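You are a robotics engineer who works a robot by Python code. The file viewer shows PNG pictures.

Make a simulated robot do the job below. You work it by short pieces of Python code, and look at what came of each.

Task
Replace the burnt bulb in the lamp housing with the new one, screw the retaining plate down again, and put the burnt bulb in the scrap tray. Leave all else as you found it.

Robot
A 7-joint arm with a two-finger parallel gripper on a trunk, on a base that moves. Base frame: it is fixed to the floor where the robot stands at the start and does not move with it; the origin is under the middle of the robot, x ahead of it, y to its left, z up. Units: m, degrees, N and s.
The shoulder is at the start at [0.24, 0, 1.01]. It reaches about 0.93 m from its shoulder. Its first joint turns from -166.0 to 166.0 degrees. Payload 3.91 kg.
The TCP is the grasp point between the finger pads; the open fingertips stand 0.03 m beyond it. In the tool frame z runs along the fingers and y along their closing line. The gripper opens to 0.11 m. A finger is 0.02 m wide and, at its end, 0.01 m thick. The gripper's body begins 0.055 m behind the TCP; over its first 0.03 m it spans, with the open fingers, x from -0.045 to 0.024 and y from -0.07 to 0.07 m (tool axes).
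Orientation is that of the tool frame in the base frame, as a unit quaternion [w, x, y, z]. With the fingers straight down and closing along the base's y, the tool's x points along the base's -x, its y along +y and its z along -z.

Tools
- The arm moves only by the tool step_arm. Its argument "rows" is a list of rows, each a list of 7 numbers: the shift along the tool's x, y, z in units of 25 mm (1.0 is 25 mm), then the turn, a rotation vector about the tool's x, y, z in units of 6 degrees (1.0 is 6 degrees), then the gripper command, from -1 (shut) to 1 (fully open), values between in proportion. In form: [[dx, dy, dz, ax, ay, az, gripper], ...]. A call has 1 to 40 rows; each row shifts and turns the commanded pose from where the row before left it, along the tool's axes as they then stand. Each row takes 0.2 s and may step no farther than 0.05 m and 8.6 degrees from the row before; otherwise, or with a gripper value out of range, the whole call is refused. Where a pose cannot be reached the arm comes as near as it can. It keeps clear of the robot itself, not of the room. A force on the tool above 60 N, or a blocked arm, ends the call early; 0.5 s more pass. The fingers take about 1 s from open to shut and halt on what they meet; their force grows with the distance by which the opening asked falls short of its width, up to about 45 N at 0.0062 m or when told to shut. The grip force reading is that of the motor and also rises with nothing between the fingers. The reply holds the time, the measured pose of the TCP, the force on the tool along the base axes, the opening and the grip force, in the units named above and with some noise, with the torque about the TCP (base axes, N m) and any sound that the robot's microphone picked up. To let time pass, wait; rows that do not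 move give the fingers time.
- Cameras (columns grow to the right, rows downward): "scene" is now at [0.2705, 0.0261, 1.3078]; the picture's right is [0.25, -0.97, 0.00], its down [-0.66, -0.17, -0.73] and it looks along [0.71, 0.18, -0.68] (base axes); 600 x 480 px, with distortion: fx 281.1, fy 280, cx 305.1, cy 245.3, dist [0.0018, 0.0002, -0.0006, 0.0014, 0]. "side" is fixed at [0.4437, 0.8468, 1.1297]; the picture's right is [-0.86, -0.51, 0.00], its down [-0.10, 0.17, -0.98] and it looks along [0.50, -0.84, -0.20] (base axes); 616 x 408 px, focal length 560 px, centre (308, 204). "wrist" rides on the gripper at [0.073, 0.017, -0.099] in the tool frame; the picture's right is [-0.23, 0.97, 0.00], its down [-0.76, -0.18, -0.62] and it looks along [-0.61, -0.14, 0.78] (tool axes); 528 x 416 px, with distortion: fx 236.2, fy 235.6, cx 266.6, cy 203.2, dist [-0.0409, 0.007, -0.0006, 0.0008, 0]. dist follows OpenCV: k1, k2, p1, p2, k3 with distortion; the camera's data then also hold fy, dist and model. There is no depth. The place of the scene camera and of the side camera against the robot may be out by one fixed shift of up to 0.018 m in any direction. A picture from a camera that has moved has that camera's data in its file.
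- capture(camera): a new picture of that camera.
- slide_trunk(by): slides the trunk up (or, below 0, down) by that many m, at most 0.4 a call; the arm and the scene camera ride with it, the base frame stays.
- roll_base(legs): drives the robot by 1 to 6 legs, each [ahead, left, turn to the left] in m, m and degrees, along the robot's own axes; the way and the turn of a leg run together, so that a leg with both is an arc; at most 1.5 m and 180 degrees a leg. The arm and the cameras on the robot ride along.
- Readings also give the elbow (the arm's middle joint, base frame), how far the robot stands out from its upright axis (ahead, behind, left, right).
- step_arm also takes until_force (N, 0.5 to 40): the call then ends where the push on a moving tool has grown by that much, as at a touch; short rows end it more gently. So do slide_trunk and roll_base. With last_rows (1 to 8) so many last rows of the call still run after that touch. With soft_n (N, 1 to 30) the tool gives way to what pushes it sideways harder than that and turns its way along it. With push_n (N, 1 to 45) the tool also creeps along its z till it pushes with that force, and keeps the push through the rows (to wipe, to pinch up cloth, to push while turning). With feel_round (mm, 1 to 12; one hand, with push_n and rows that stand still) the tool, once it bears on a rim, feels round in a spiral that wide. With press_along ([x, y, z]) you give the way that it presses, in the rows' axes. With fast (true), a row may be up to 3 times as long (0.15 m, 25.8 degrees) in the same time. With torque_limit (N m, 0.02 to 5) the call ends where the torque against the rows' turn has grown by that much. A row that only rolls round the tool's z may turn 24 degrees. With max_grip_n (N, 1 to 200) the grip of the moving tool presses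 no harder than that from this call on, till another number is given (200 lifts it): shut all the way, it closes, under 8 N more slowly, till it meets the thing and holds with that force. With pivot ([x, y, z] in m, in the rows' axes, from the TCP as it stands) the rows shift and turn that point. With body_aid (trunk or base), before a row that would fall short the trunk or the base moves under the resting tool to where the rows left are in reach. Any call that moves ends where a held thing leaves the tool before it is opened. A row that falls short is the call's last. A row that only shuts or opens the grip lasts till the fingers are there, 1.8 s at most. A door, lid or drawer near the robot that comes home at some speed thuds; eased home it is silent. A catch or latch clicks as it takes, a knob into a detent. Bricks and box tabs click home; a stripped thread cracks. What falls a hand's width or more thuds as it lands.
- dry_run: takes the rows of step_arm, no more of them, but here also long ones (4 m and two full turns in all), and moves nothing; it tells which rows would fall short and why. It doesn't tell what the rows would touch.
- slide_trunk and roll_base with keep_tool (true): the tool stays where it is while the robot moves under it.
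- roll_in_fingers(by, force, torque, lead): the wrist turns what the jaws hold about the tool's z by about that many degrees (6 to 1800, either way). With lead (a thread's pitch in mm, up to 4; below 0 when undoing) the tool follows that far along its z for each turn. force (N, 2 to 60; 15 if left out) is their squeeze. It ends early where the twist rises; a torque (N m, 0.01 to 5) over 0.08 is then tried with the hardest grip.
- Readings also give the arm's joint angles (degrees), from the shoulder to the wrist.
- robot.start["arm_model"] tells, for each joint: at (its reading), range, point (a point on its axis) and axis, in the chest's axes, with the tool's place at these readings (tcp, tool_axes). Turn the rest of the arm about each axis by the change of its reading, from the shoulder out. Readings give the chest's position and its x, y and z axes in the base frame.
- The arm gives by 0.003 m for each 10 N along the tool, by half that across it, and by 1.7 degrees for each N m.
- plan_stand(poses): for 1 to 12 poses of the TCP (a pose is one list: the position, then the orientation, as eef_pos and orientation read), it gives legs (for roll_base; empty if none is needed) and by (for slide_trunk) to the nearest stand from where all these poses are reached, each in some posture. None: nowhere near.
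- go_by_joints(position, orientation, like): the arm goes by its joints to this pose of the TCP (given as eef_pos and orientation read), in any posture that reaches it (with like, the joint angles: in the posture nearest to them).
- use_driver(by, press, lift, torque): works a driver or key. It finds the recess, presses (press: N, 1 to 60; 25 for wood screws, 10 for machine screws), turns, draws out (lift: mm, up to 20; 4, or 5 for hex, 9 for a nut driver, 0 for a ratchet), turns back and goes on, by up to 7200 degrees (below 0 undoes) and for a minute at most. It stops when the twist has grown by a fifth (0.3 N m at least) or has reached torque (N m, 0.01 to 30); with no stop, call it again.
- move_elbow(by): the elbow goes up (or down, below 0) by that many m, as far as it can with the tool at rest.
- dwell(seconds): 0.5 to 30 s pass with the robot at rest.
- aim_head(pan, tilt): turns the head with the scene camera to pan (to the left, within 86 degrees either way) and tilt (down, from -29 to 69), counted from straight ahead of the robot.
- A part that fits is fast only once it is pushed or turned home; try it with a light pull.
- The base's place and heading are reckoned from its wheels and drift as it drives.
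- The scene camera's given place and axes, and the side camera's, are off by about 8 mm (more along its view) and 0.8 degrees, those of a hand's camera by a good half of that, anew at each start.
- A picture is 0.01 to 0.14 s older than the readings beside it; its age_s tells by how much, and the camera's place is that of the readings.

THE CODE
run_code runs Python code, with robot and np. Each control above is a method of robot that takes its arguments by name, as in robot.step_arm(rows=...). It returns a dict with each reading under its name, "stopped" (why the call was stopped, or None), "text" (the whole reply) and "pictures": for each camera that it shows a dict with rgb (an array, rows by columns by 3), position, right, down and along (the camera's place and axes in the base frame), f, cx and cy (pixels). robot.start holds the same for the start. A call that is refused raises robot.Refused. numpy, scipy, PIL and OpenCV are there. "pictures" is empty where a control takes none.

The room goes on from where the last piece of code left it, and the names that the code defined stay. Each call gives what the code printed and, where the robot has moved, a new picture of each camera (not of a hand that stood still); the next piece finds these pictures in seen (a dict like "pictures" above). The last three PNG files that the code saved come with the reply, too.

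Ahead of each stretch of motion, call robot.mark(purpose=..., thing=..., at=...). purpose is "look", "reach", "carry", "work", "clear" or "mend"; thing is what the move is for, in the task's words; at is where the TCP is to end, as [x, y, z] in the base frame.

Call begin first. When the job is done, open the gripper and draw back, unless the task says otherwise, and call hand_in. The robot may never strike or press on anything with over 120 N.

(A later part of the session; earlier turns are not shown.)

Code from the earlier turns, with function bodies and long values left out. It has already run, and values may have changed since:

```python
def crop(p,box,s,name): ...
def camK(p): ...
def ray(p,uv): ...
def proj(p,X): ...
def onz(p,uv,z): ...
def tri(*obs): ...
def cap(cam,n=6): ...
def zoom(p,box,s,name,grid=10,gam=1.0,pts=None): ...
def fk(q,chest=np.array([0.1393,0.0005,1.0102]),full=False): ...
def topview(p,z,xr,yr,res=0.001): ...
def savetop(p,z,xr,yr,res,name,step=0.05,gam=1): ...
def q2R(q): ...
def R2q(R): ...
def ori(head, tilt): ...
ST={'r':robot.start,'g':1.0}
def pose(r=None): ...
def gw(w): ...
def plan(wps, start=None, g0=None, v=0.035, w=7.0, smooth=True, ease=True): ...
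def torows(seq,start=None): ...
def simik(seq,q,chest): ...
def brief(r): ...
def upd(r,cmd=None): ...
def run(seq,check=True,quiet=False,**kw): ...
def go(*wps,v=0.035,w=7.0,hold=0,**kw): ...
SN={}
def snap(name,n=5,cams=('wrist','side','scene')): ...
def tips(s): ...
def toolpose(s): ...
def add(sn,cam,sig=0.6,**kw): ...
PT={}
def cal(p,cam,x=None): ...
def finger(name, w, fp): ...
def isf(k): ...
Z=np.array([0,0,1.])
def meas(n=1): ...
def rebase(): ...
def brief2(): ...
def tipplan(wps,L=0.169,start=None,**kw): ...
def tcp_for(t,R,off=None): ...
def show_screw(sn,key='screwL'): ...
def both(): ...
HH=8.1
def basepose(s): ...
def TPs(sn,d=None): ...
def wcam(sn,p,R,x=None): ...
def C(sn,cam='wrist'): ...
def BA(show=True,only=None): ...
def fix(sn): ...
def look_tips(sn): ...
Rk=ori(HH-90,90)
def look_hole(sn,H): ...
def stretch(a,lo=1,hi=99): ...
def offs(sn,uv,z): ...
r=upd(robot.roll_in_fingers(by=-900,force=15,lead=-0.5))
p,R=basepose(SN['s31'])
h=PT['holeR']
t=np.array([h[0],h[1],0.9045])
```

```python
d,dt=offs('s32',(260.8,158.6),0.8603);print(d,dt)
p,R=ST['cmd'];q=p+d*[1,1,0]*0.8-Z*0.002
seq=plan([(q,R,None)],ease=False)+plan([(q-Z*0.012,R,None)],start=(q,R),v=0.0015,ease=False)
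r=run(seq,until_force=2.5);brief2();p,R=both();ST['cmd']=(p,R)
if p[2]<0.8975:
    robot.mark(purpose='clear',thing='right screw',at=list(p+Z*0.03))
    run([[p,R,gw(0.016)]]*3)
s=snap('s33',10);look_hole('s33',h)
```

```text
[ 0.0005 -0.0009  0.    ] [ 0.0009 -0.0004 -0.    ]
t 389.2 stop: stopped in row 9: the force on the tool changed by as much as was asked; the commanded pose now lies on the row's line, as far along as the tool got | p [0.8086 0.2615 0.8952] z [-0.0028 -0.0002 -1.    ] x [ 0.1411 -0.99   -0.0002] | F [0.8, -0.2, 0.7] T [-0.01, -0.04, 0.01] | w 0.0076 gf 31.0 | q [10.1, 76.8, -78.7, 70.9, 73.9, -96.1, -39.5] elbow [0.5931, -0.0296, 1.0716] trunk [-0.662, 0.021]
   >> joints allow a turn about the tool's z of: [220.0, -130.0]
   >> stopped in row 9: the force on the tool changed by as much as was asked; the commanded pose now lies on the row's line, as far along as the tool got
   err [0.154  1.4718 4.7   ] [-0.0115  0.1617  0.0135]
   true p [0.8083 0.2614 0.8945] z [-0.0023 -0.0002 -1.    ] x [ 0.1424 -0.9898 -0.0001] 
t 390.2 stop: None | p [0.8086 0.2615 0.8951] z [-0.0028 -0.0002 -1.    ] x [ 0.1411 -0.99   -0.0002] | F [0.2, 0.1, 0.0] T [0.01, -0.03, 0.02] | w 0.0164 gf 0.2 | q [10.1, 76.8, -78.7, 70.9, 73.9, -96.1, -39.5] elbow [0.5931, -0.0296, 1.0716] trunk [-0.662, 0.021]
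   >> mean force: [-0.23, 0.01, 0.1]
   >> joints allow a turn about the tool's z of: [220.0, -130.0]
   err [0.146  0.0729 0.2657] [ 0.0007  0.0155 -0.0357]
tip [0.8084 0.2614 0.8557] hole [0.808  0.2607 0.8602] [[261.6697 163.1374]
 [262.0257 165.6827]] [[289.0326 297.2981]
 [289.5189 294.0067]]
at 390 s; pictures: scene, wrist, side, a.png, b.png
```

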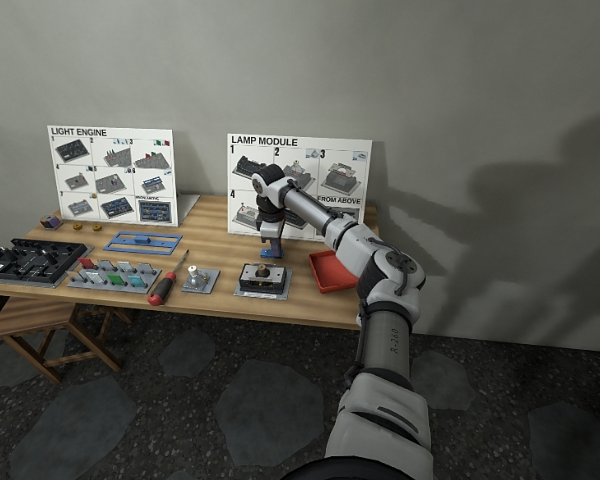

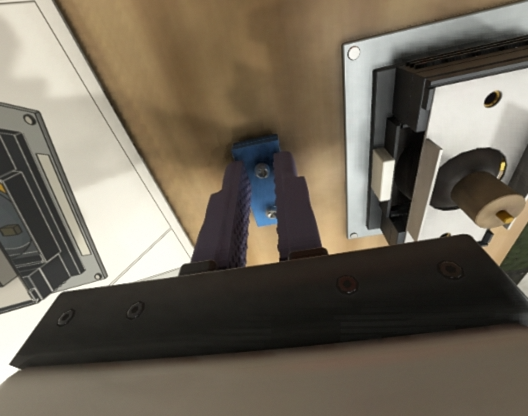

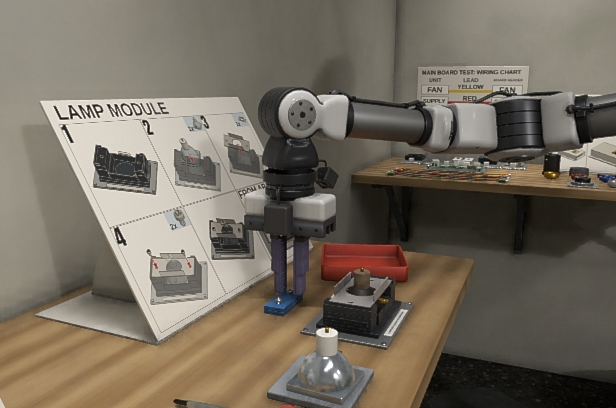

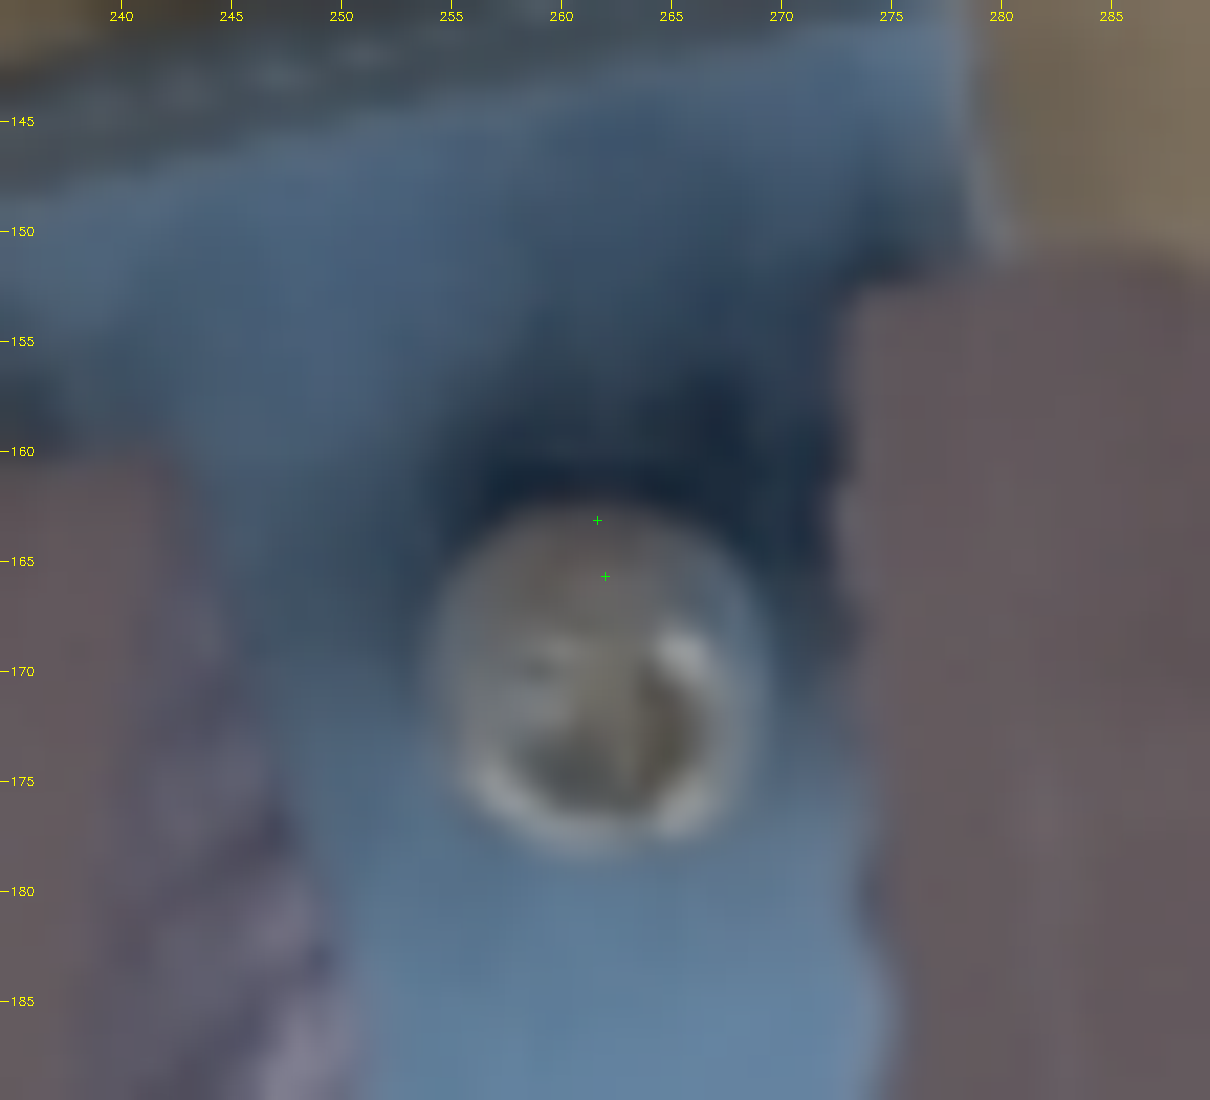

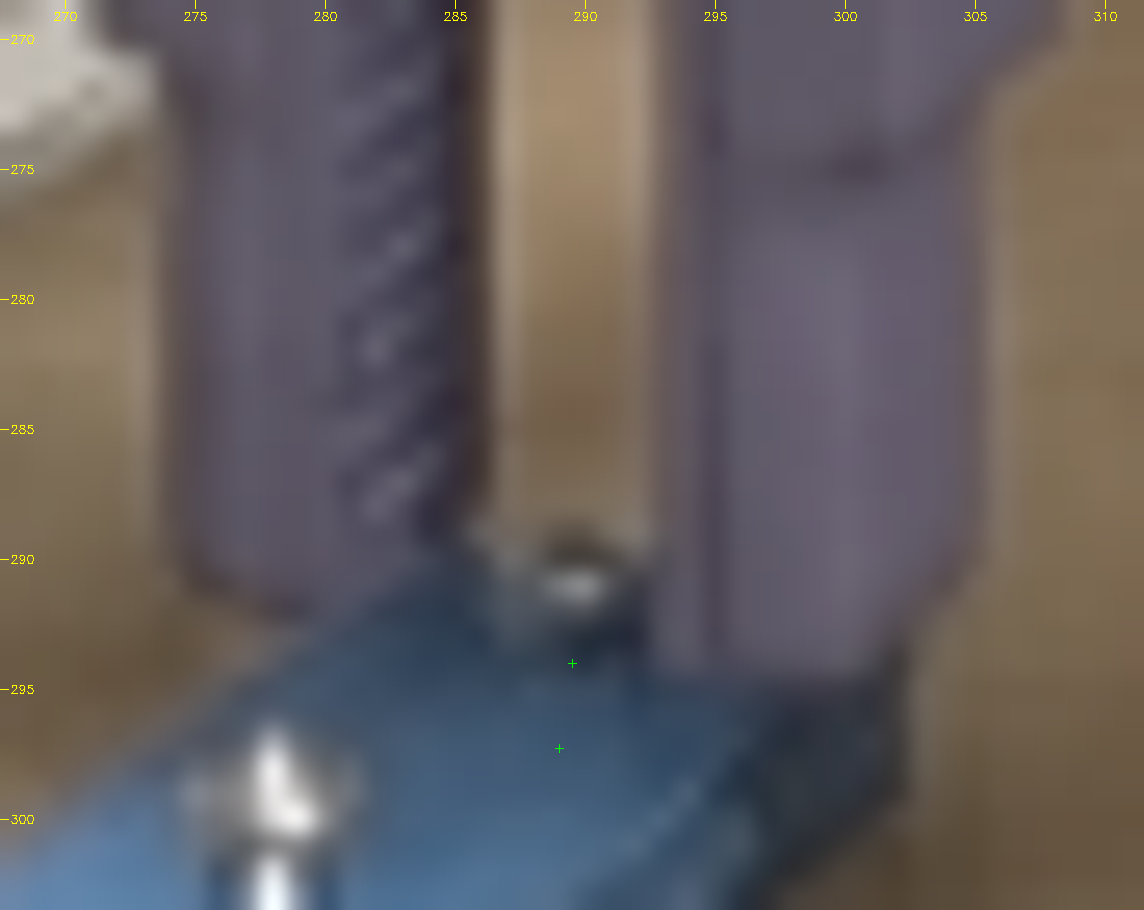

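```python
RACK_R=basepose(SN['s33']);p,R=ST['cmd'];HH=8.0;Rk=ori(HH-90,90);O=np.array([0.7024,0.2627,0])
robot.mark(purpose='reach',thing='retaining plate',at=[O[0],O[1],0.9185])
go((p+Z*0.025,None,gw(0.016)),([0.775,0.261,0.958],None,gw(0.04)),(O+Z*0.965,Rk,gw(0.066)),(O+Z*0.94,Rk,gw(0.066)),v=0.02,hold=1);brief2();s=snap('s34')
zoom(s['wrist'],(150,40,400,250),5,'a.png',gam=0.8,pts=proj(C('s34'),[PT[k] for k in ('plFL','plFR','plBL','oldpin')]))
zoom(s['side'],(310,250,420,340),11,'b.png',gam=0.7)
```

```text
t 393.5 stop: None | p [0.7025 0.2614 0.939 ] z [ 0.0045 -0.0039 -1.    ] x [ 0.1396 -0.9902  0.0045] | F [-0.2, -0.1, -0.7] T [-0.01, 0.0, -0.06] | w 0.0663 gf 0.1 | q [18.5, 82.5, -83.2, 97.0, 83.0, -97.5, -20.4] elbow [0.593, -0.0805, 1.0967] trunk [-0.662, 0.021]
   >> joints allow a turn about the tool's z of: [190.0, -150.0]
   err [ 0.1 -1.3 -1. ] [-0.2255 -0.2594  0.0269]
   true p [0.7018 0.261  0.9381] z [ 0.0063 -0.0009 -1.    ] x [ 0.1402 -0.9901  0.0018] ('err', array([-0.6, -1.7, -1.9]), array([-0.05, -0.36,  0.06]))
at 393 s; pictures: scene, wrist, side, a.png, b.png
```

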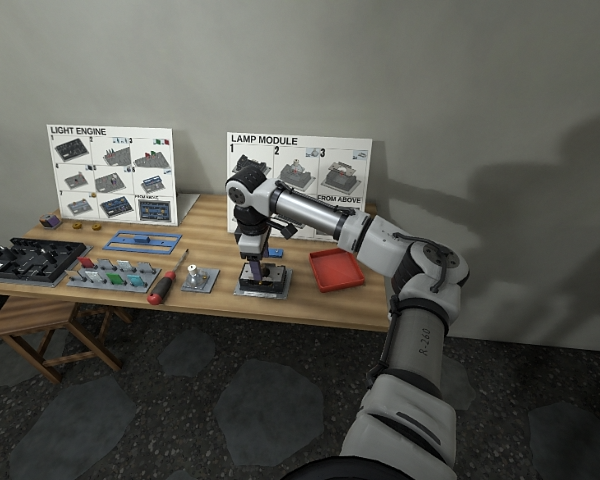

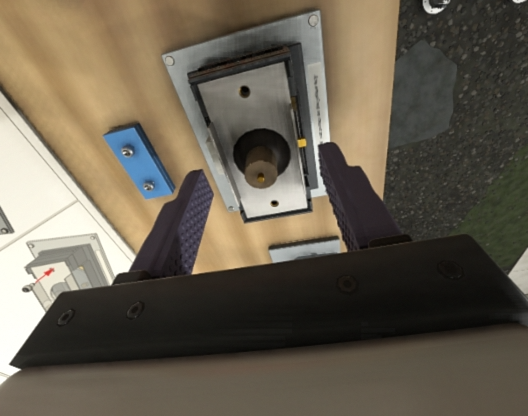

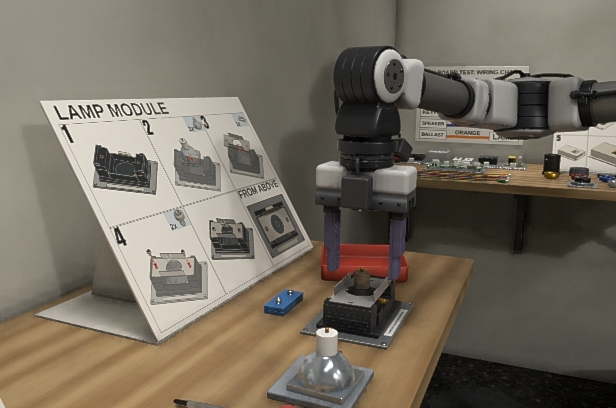

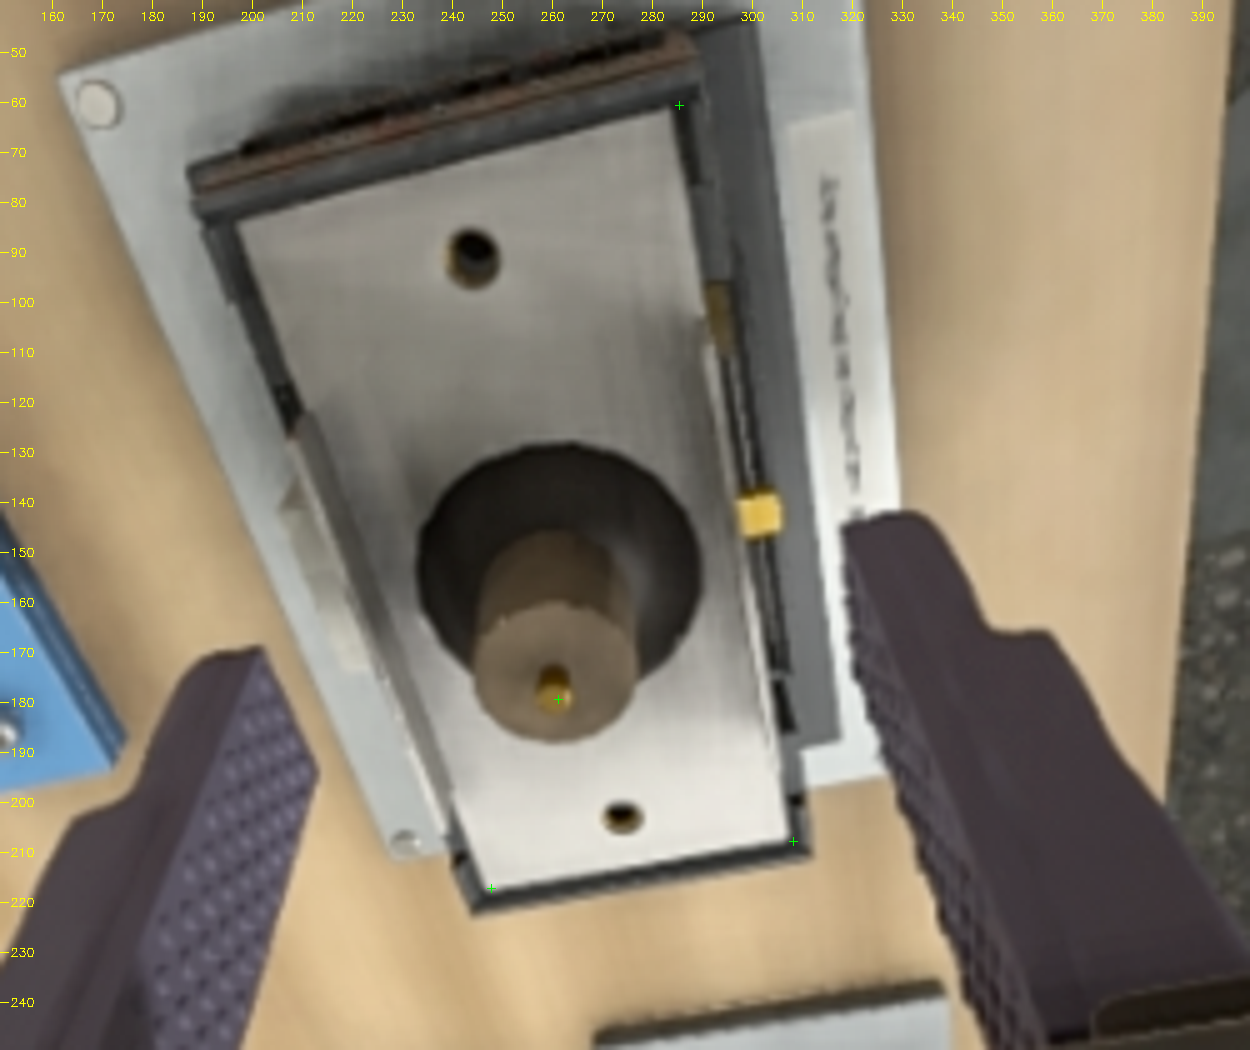

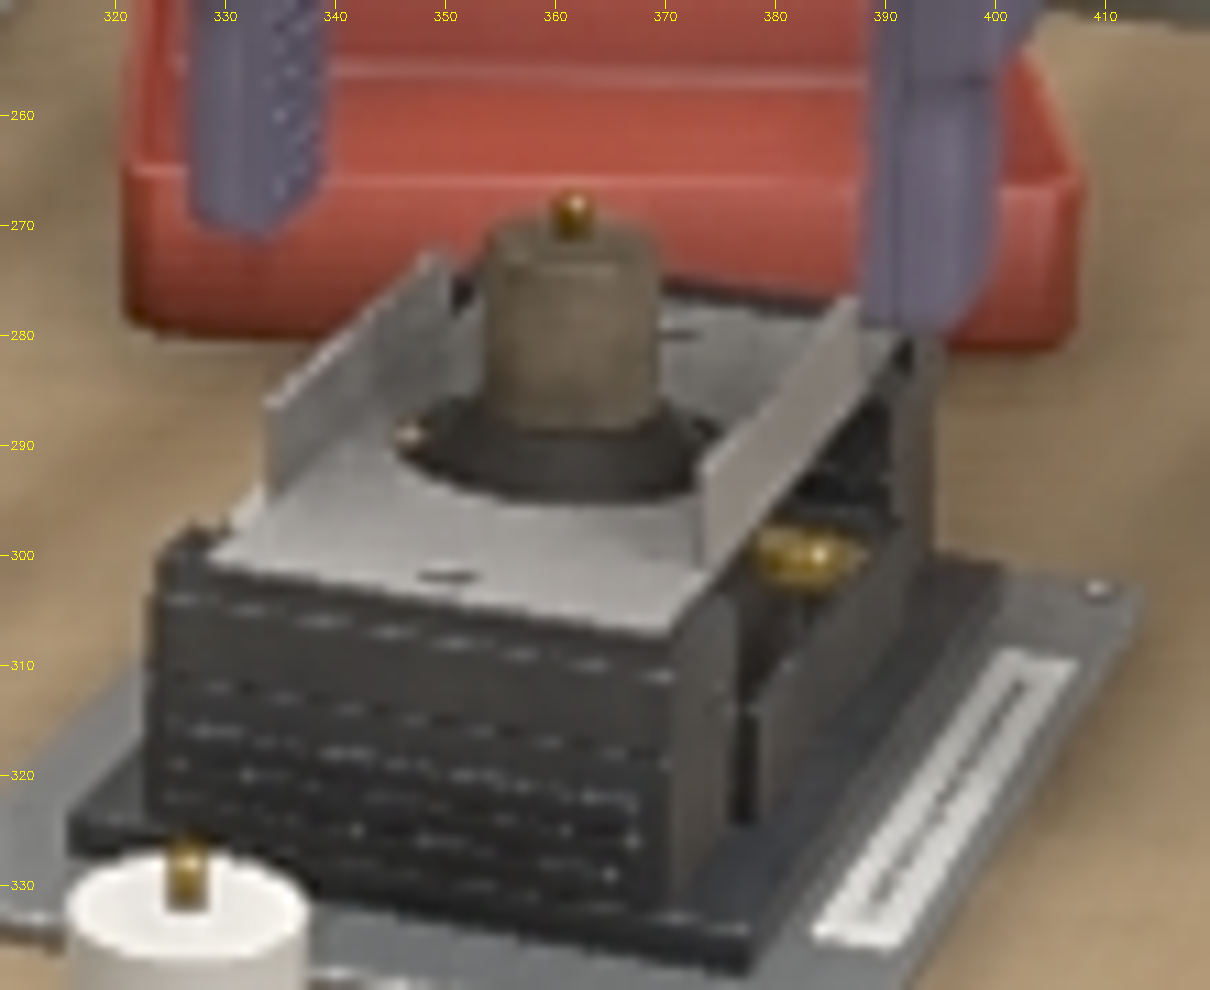

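```python
add('s34','wrist',sig=0.4,plFR=(284.2,60.3),plBR=(197,83.8),plBL=(246.8,217.6),plFL=(307,207.6),oldpin=(260.4,179.2),hR=(244.2,91.3),hL=(274.1,203.1),baseBL=(227.6,211.5),baseBR=(161,54.5),baseFR=(319.5,10.2),fPP=(317.8,144.7),fMP=(202,168.8),fMM=(213.3,194))
add('s34','side',sig=0.4,hL=(350.3,302),hR=(371,280),plFR=(391.8,279.8))
BA(only=['plFR','plBR','plBL','plFL','hL','hR','oldpin','newpin','screwL','screwR','baseBL','baseFL','baseFR'])
p,R=TPs('s34');print(p,ST['cmd'][0])
O=np.mean([PT[k] for k in ('plFR','plBR','plBL','plFL')],0);print(O,(PT['hL']+PT['hR'])/2)
for a,b in (('plFL','plFR'),('plBL','plBR'),('hL','hR'),('baseFL','baseFR')):
    d=PT[b]-PT[a];print(a,b,np.linalg.norm(d),np.degrees(np.arctan2(d[0],-d[1])))
```

```text
wrist [ 1.9753 -2.64    6.4936] [ 0.192  -0.5255 -0.0616] sd [0.3 0.5 0.6]
side [  7.9781   3.0577 -19.2751] [ 0.3529 -0.1441  0.3765] sd [1.6 1.8 1.5]
scene [-3.3821  1.9264 -2.1925] [ 0.8956  0.344  -0.645 ] sd [3.3 3.8 3.1]
fp [-0.5016  0.9668 -0.3958]
baseBL [0.7442 0.3387 0.8524] [0.4 0.4 0.7]
baseFL [0.642  0.3246 0.8536] [0.4 0.4 0.8]
baseFR [0.6612 0.1872 0.8533] [0.5 0.5 1. ]
hL [0.6966 0.3043 0.8868] [0.4 0.5 0.7]
hR [0.7083 0.2212 0.8867] [0.4 0.4 0.9]
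newpin [0.6572 0.4341 0.9147] [0.5 0.4 0.6]
oldpin [0.7027 0.2627 0.9159] [0.3 0.4 0.8]
plBL [0.72   0.3177 0.8868] [0.4 0.5 1. ]
plBR [0.7363 0.2161 0.8797] [2.  1.4 7.1]
plFL [0.6707 0.3111 0.8869] [0.4 0.5 1. ]
plFR [0.6849 0.2075 0.8873] [0.4 0.4 0.9]
screwL [0.6969 0.3042 0.8896] [0.4 0.4 0.8]
screwR [0.7081 0.2211 0.8892] [0.4 0.5 1.1]
rms 0.40229995856832207 []
[0.7017 0.2613 0.9388] [0.7024 0.2627 0.94  ]
[0.703  0.2631 0.8852] [0.7025 0.2627 0.8868]
plFL plFR 0.10457047109125961 7.799179971276347
plBL plBR 0.10311384547934536 9.1317596008405
hL hR 0.08393670138594854 7.969008857097413
baseFL baseFR 0.13868258531744024 7.956188782663111
at 393 s; pictures: none, as the robot has not moved
```

```python
O=np.array([0.7025,0.2627,0]);HH=7.95;Rk=ori(HH-90,90);fix('s34')
go((O+Z*0.919,Rk,gw(0.06)),v=0.012,quiet=True)
go((None,None,-1),hold=2,max_grip_n=22);brief2();s=snap('s35');PLG=ST['cmd']
robot.mark(purpose='carry',thing='retaining plate',at=[0.785,0.405,0.886])
go((O+Z*0.965,None,None),v=0.012);s=snap('s36')
zoom(np.hstack([SN[k]['wrist']['rgb'][40:250,180:330] for k in ('s35','s36')]),(0,0,300,210),4,'a.png',gam=0.8)
zoom(s['side'],(310,230,420,340),10,'b.png',gam=0.6)
```

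```text
t 396.2 stop: None | p [0.7025 0.2636 0.9195] z [-0.0047  0.0068 -1.    ] x [ 0.1396 -0.9902 -0.0073] | F [-0.6, -0.4, 0.2] T [-0.03, -0.02, 0.01] | w 0.0491 gf 19.4 | q [18.4, 80.7, -84.3, 96.3, 81.7, -96.3, -21.0] elbow [0.5893, -0.0796, 1.089] trunk [-0.662, 0.021]
   >> mean force: [0.05, 0.24, -0.27]
   >> joints allow a turn about the tool's z of: [200.0, -150.0]
   err [0.  0.9 0.5] [0.3872 0.2705 0.0769]
   true p [0.7025 0.2629 0.9196] z [-0.0066  0.0076 -0.9999] x [ 0.1392 -0.9902 -0.0084] ('err', array([0. , 0.2, 0.6]), array([0.43, 0.38, 0.06]))
t 397.7 stop: None | p [0.7029 0.2632 0.9648] z [-0.0047  0.0068 -1.    ] x [ 0.1396 -0.9902 -0.0073] | F [0.1, 0.1, -1.7] T [0.02, 0.0, 0.0] | w 0.0491 gf 19.4 | q [18.0, 83.0, -80.9, 96.2, 84.3, -99.5, -20.8] elbow [0.5918, -0.0802, 1.1115] trunk [-0.665, 0.017]
   >> joints allow a turn about the tool's z of: [190.0, -150.0]
   err [ 0.4  0.5 -0.2] [0.3872 0.2705 0.0769]
at 398 s; pictures: scene, wrist, side, a.png, b.png
```

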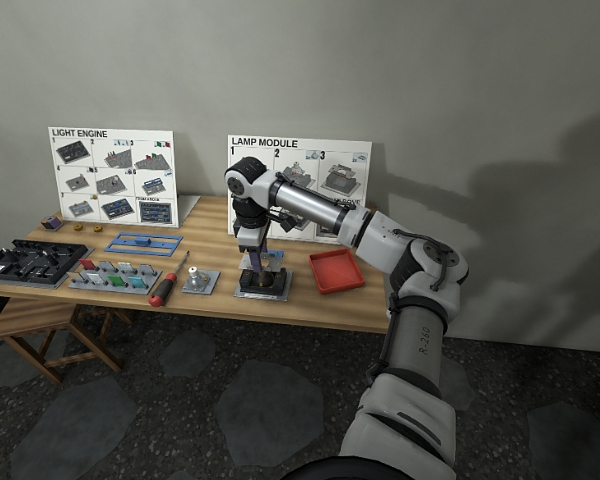

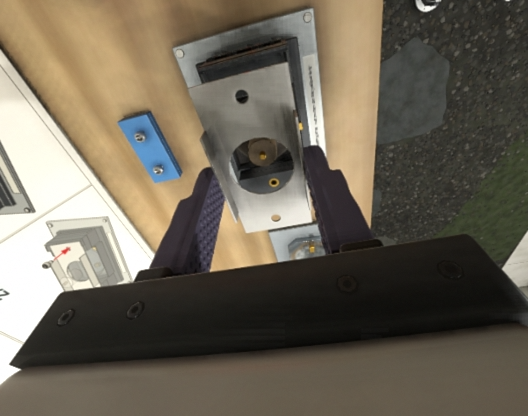

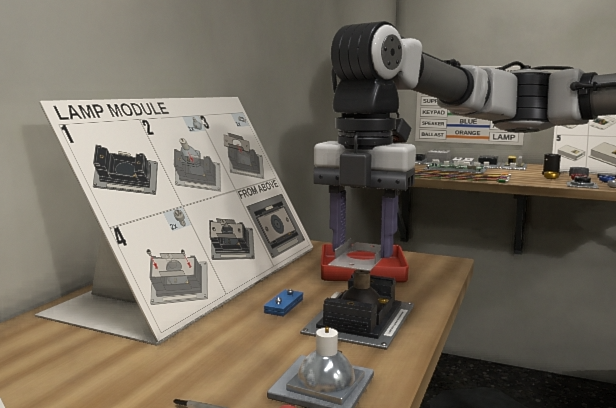

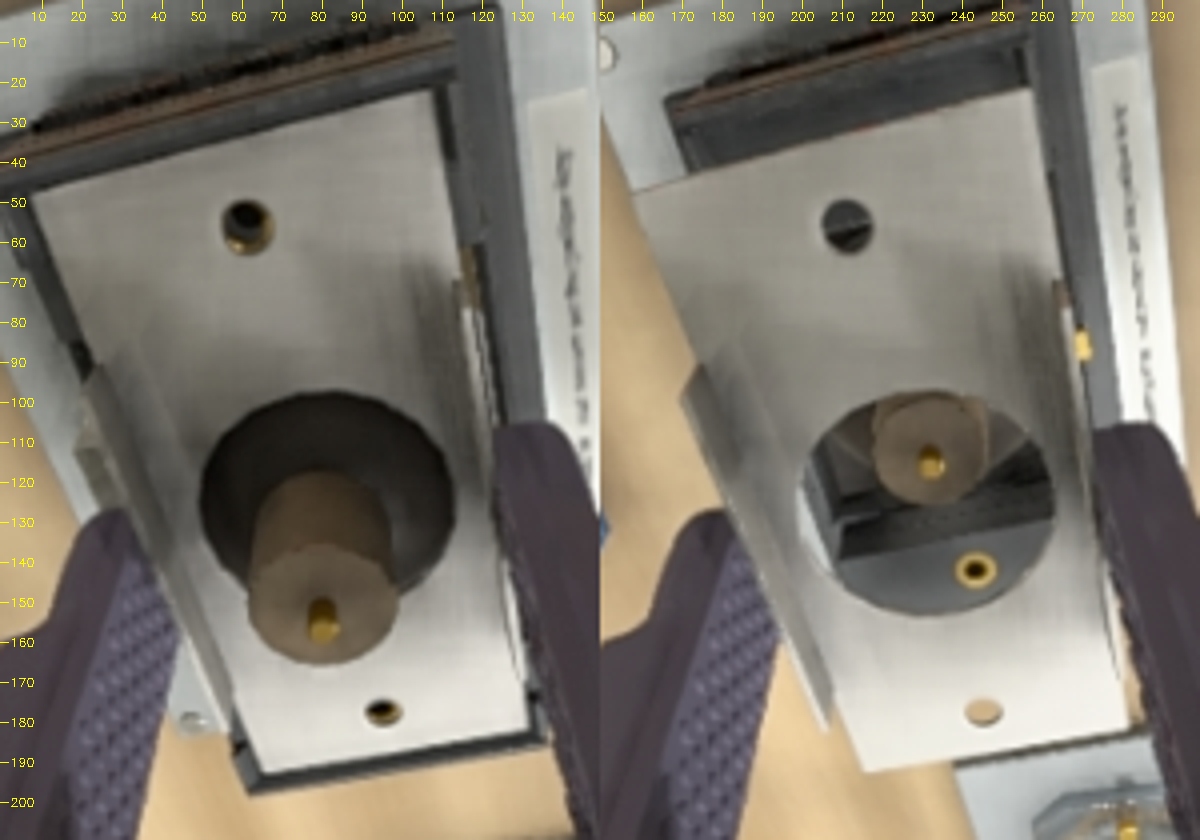

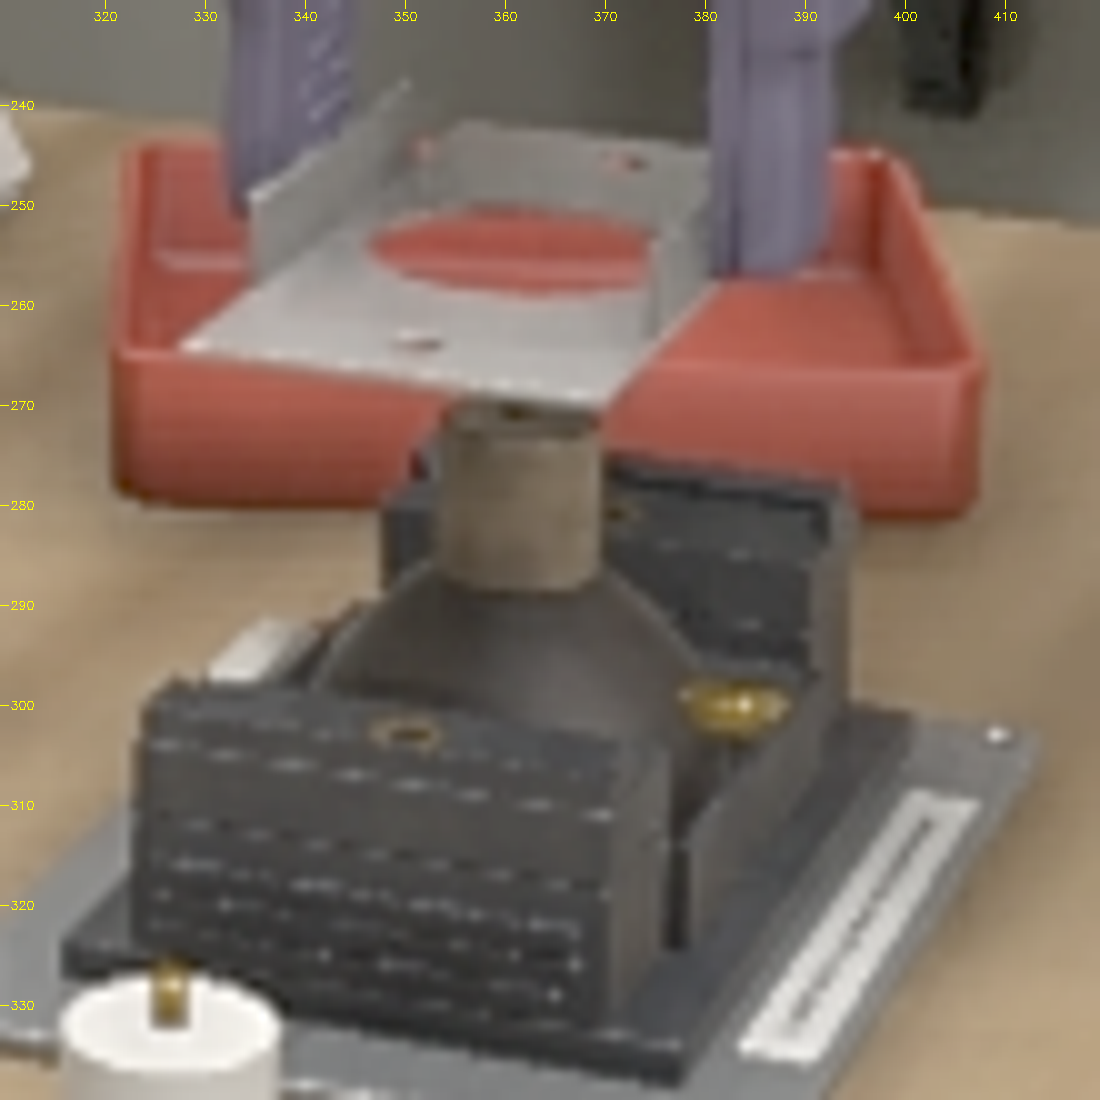

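```python
PA=np.array([0.785,0.405,0])
go((np.array([0.765,0.37,0.965]),None,None),(PA+Z*0.93,None,None),(PA+Z*0.891,None,None),v=0.025,quiet=True)
r=run(plan([(PA+Z*0.882,None,None)],v=0.002,ease=False),until_force=3);brief2()
p,R=both();ST['cmd']=(p,R);PLD=(p.copy(),R.copy())
robot.mark(purpose='clear',thing='retaining plate',at=list(p+Z*0.05))
run([[p,R,gw(0.062)]]*3);s=snap('s37')
zoom(np.hstack([SN[k]['wrist']['rgb'][40:250,180:330] for k in ('s36','s37')]),(0,0,300,210),4,'a.png',gam=0.8)
```

```text
t 401.5 stop: None | p [0.7852 0.405  0.8839] z [-0.0004  0.0056 -1.    ] x [ 0.1383 -0.9904 -0.0056] | F [0.5, 0.3, -0.3] T [0.0, 0.01, 0.0] | w 0.0491 gf 18.4 | q [-11.8, 80.8, -83.3, 49.5, 79.0, -88.9, -37.1] elbow [0.5812, 0.1073, 1.0995] trunk [-0.665, 0.017]
   >> joints allow a turn about the tool's z of: [210.0, -130.0]
   err [0.2 0.  1.9] [0.3235 0.0225 0.0017]
   true p [0.7856 0.4058 0.8829] z [-0.005   0.0065 -1.    ] x [ 0.1396 -0.9902 -0.0071] ('err', array([0.6, 0.8, 0.9]), array([0.37, 0.29, 0.07]))
t 402.7 stop: None | p [0.7859 0.4057 0.8822] z [-0.0004  0.0056 -1.    ] x [ 0.1383 -0.9904 -0.0056] | F [0.8, -0.4, 0.4] T [0.01, -0.01, 0.01] | w 0.0622 gf 0.0 | q [-11.9, 80.8, -83.3, 49.4, 78.9, -88.8, -37.2] elbow [0.5818, 0.1057, 1.0995] trunk [-0.665, 0.017]
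   >> mean force: [-0.04, 0.21, 0.15]
   >> joints allow a turn about the tool's z of: [210.0, -130.0]
   err [ 0.475   0.2993 -1.1781] [-0.0249 -0.1319 -0.0363]
at 403 s; pictures: scene, wrist, side, a.png
```

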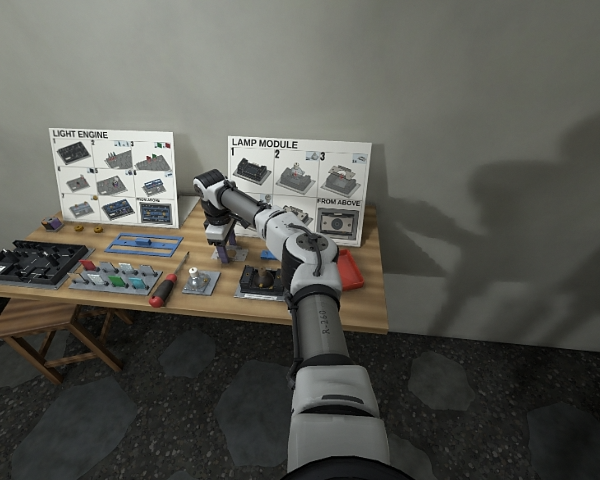

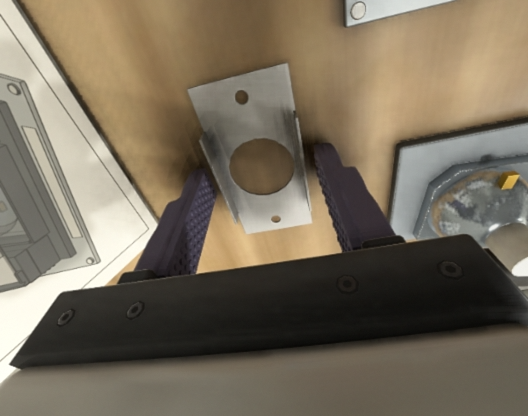

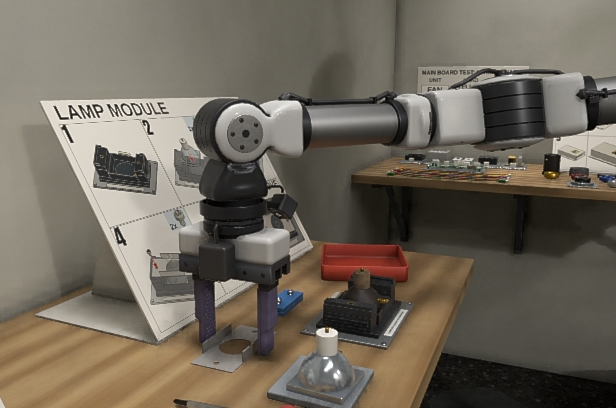

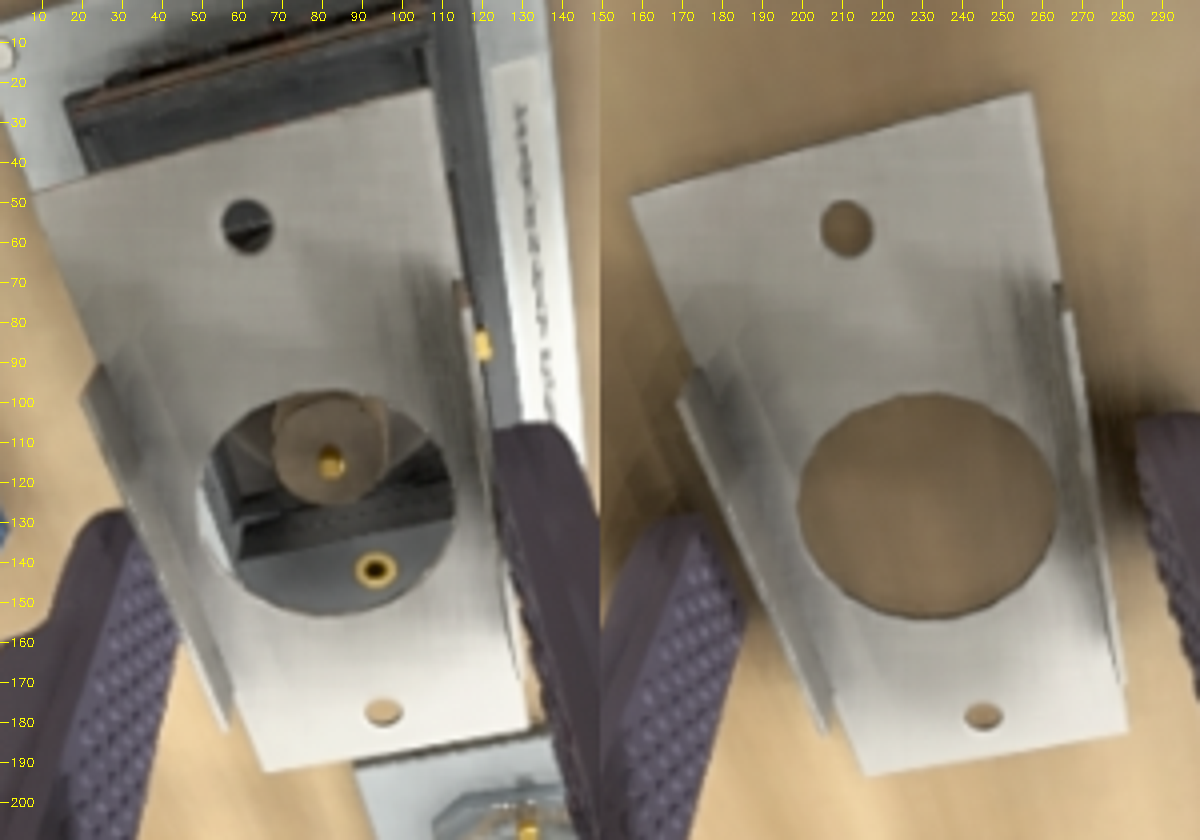

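```python
p,R=ST['cmd'];Rk=ori(HH-90,90)
robot.mark(purpose='reach',thing='burnt bulb',at=[O[0],O[1],0.9255])
go((p+Z*0.03,None,gw(0.062)),([0.76,0.36,0.96],Rk,gw(0.05)),(O+Z*0.965,Rk,gw(0.036)),(O+Z*0.945,Rk,gw(0.036)),v=0.025,hold=1);brief2();s=snap('s38')
zoom(s['wrist'],(150,20,400,240),5,'a.png',gam=0.6,pts=proj(C('s38'),[PT[k] for k in ('oldpin','hL','hR')]))
savetop(C('s14'),0.875,(0.66,0.92),(-0.05,0.2),0.0003,'b.png',0.02);
for z in (0.872,0.875,0.878): print([onz(C('s0','side'),uv,z) for uv in ((322,265),(407,266.5),(323,244),(398,245))])
print([onz(C('s0','side'),uv,0.851) for uv in ((322,279.5),(406,281.3))])
```

```text
t 405.5 stop: None | p [0.7032 0.2622 0.9444] z [ 0.0026  0.003  -1.    ] x [ 0.1313 -0.9913 -0.0026] | F [-0.3, -0.2, 0.1] T [0.01, -0.04, 0.02] | w 0.0365 gf 0.2 | q [18.3, 82.1, -83.0, 96.7, 82.8, -97.7, -20.2] elbow [0.5908, -0.0799, 1.1053] trunk [-0.665, 0.017]
   >> joints allow a turn about the tool's z of: [190.0, -150.0]
   err [ 0.7 -0.5 -0.6] [ 0.1729 -0.1504 -0.4081]
   true p [0.7026 0.2621 0.9432] z [ 0.0029  0.0022 -1.    ] x [ 0.1336 -0.991  -0.0018] ('err', array([ 0.1, -0.6, -1.8]), array([ 0.13, -0.17, -0.27]))
[array([0.815 , 0.1602, 0.872 ]), array([0.7044, 0.0998, 0.872 ]), array([0.8696, 0.0591, 0.872 ]), array([ 0.7594, -0.0027,  0.872 ])]
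[array([0.8105, 0.1683, 0.875 ]), array([0.7011, 0.1086, 0.875 ]), array([0.8645, 0.0684, 0.875 ]), array([0.7555, 0.0073, 0.875 ])]
[array([0.806 , 0.1764, 0.878 ]), array([0.6979, 0.1174, 0.878 ]), array([0.8594, 0.0777, 0.878 ]), array([0.7516, 0.0174, 0.878 ])]
[array([0.8124, 0.1643, 0.851 ]), array([0.7027, 0.1057, 0.851 ])]
at 405 s; pictures: scene, wrist, side, a.png, b.png
```

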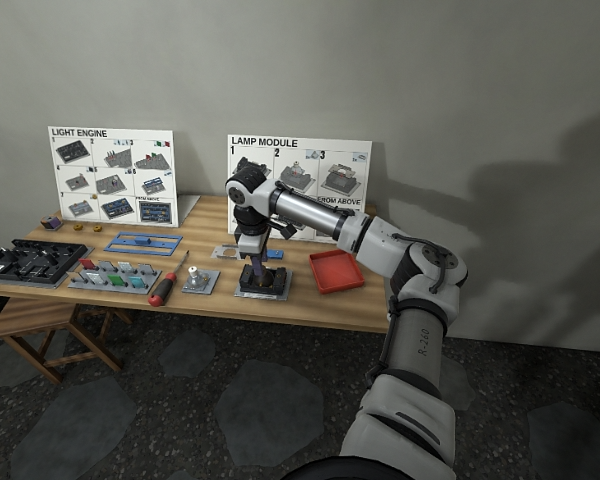

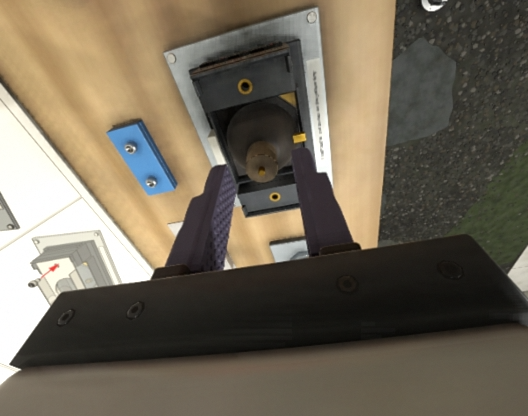

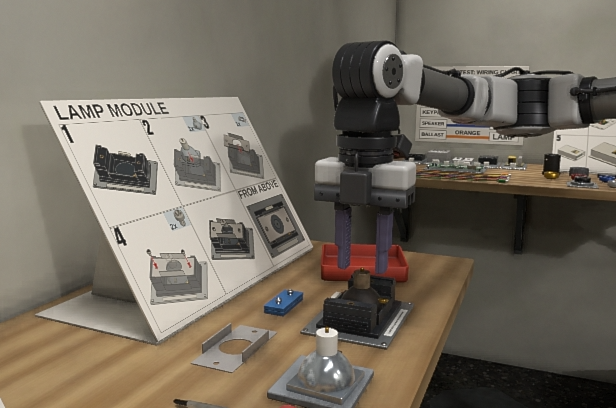

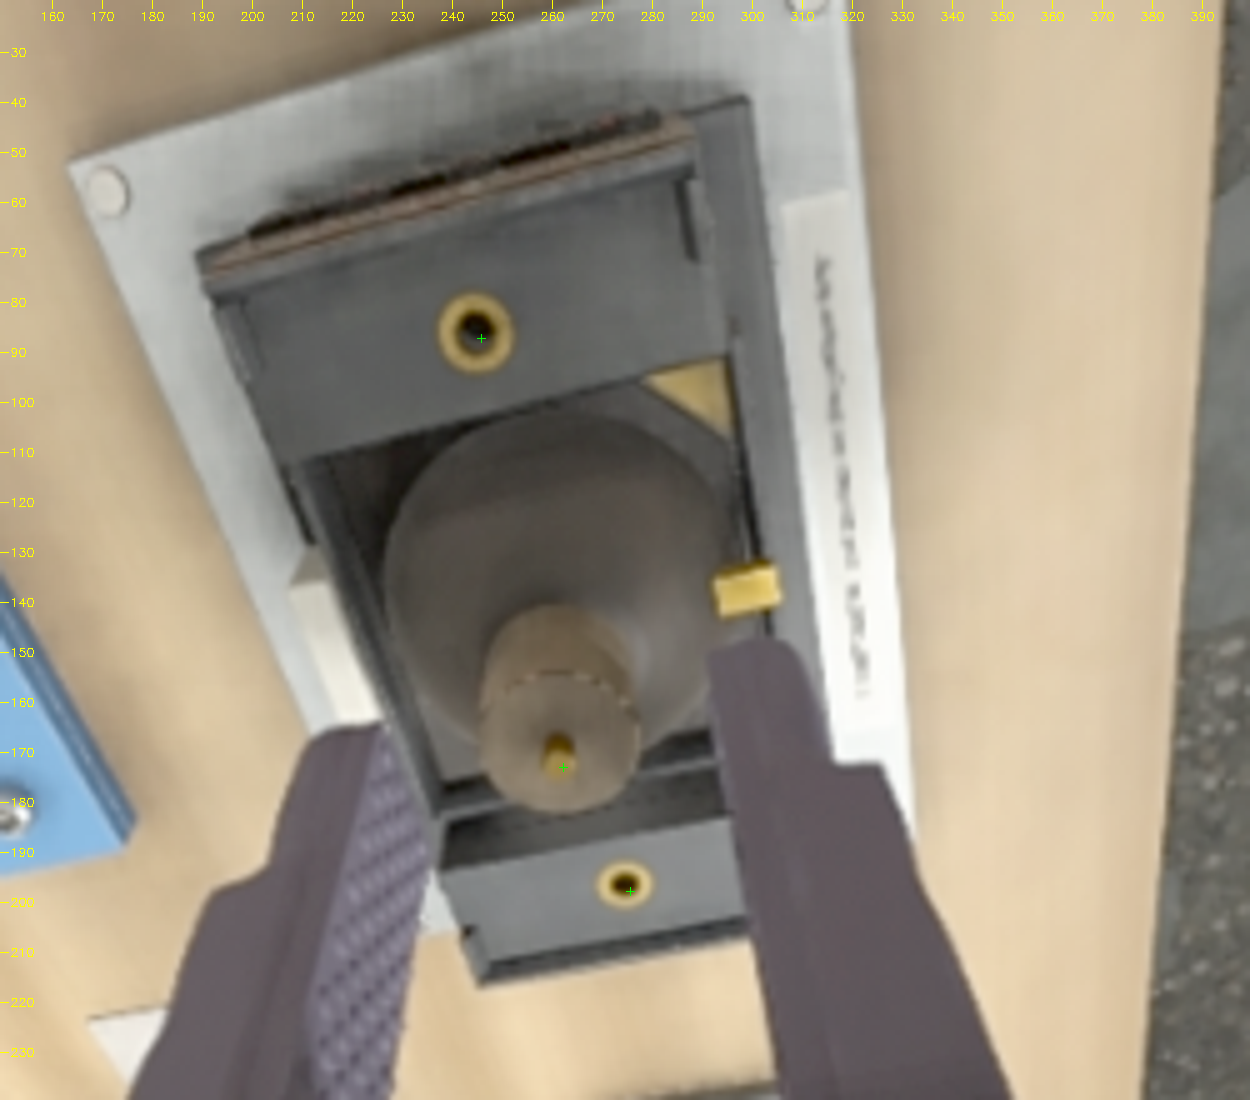

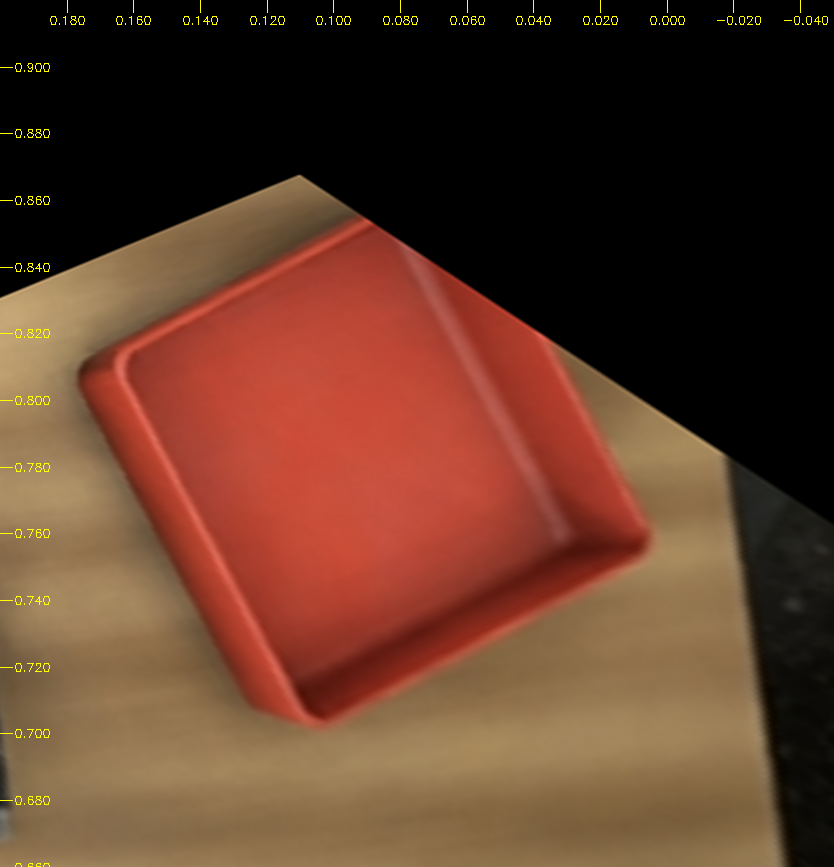

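```python
p,R=ST['cmd']
go((O+np.array([0.0003,0.0003,0.926]),Rk,gw(0.03)),v=0.012,quiet=True)
go((None,None,-1),hold=2,max_grip_n=20);brief2();s=snap('s39');BG=ST['cmd']
robot.mark(purpose='carry',thing='burnt bulb',at=[0.784,0.084,0.921])
r=run(plan([(BG[0]+Z*0.02,None,None)],v=0.005,ease=False),until_force=10)
if not r['stopped']:
    TR=np.array([0.784,0.084,0]);Rt=ori(-75,90)
    go((BG[0]+Z*0.05,None,None),([0.76,0.14,0.98],Rt,None),(TR+Z*0.96,Rt,None),(TR+Z*0.929,Rt,None),v=0.025)
s=snap('s40')
zoom(np.hstack([SN[k]['wrist']['rgb'][60:250,190:340] for k in ('s39','s40')]),(0,0,300,190),4,'a.png',gam=0.6)
zoom(s['side'],(310,200,420,340),8,'b.png',gam=0.6)
```

```text
t 408.4 stop: None | p [0.7014 0.2645 0.9248] z [ 0.0026  0.003  -1.    ] x [ 0.1313 -0.9913 -0.0026] | F [-0.7, 0.5, 1.5] T [-0.02, 0.0, 0.0] | w 0.0185 gf 17.5 | q [18.3, 80.5, -84.3, 96.5, 81.0, -96.5, -20.4] elbow [0.588, -0.0774, 1.0944] trunk [-0.665, 0.017]
   >> mean force: [-0.1, -0.14, 0.07]
   >> joints allow a turn about the tool's z of: [200.0, -150.0]
   err [-1.4  1.5 -1.2] [ 0.1729 -0.1504 -0.4081]
   true p [0.7019 0.2627 0.9252] z [ 0.0015  0.0033 -1.    ] x [ 0.1344 -0.9909 -0.0031] ('err', array([-0.9, -0.3, -0.8]), array([ 0.19, -0.09, -0.23]))
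t 409.6 stop: None | p [0.7031 0.2638 0.9455] z [ 0.0026  0.003  -1.    ] x [ 0.1313 -0.9913 -0.0026] | F [-0.3, -0.2, -0.8] T [0.03, 0.01, -0.02] | w 0.0185 gf 17.4 | q [18.1, 81.7, -82.5, 96.7, 82.4, -98.2, -20.1] elbow [0.5901, -0.0769, 1.1031] trunk [-0.665, 0.017]
   >> joints allow a turn about the tool's z of: [190.0, -150.0]
   err [ 0.3  0.8 -0.5] [ 0.1729 -0.1504 -0.4081]
t 412.6 stop: None | p [0.784  0.0847 0.9298] z [-0.004  -0.0019 -1.    ] x [ 0.2553 -0.9669  0.0009] | F [0.3, 0.3, -0.4] T [0.0, 0.0, 0.0] | w 0.0185 gf 16.6 | q [36.7, 81.8, -83.2, 91.9, 82.1, -97.2, -50.6] elbow [0.5465, -0.1816, 1.0983] trunk [-0.665, 0.017]
   >> joints allow a turn about the tool's z of: [230.0, -120.0]
   err [0.  0.7 0.8] [-0.1121  0.2305 -0.2071]
at 413 s; pictures: scene, wrist, side, a.png, b.png
```

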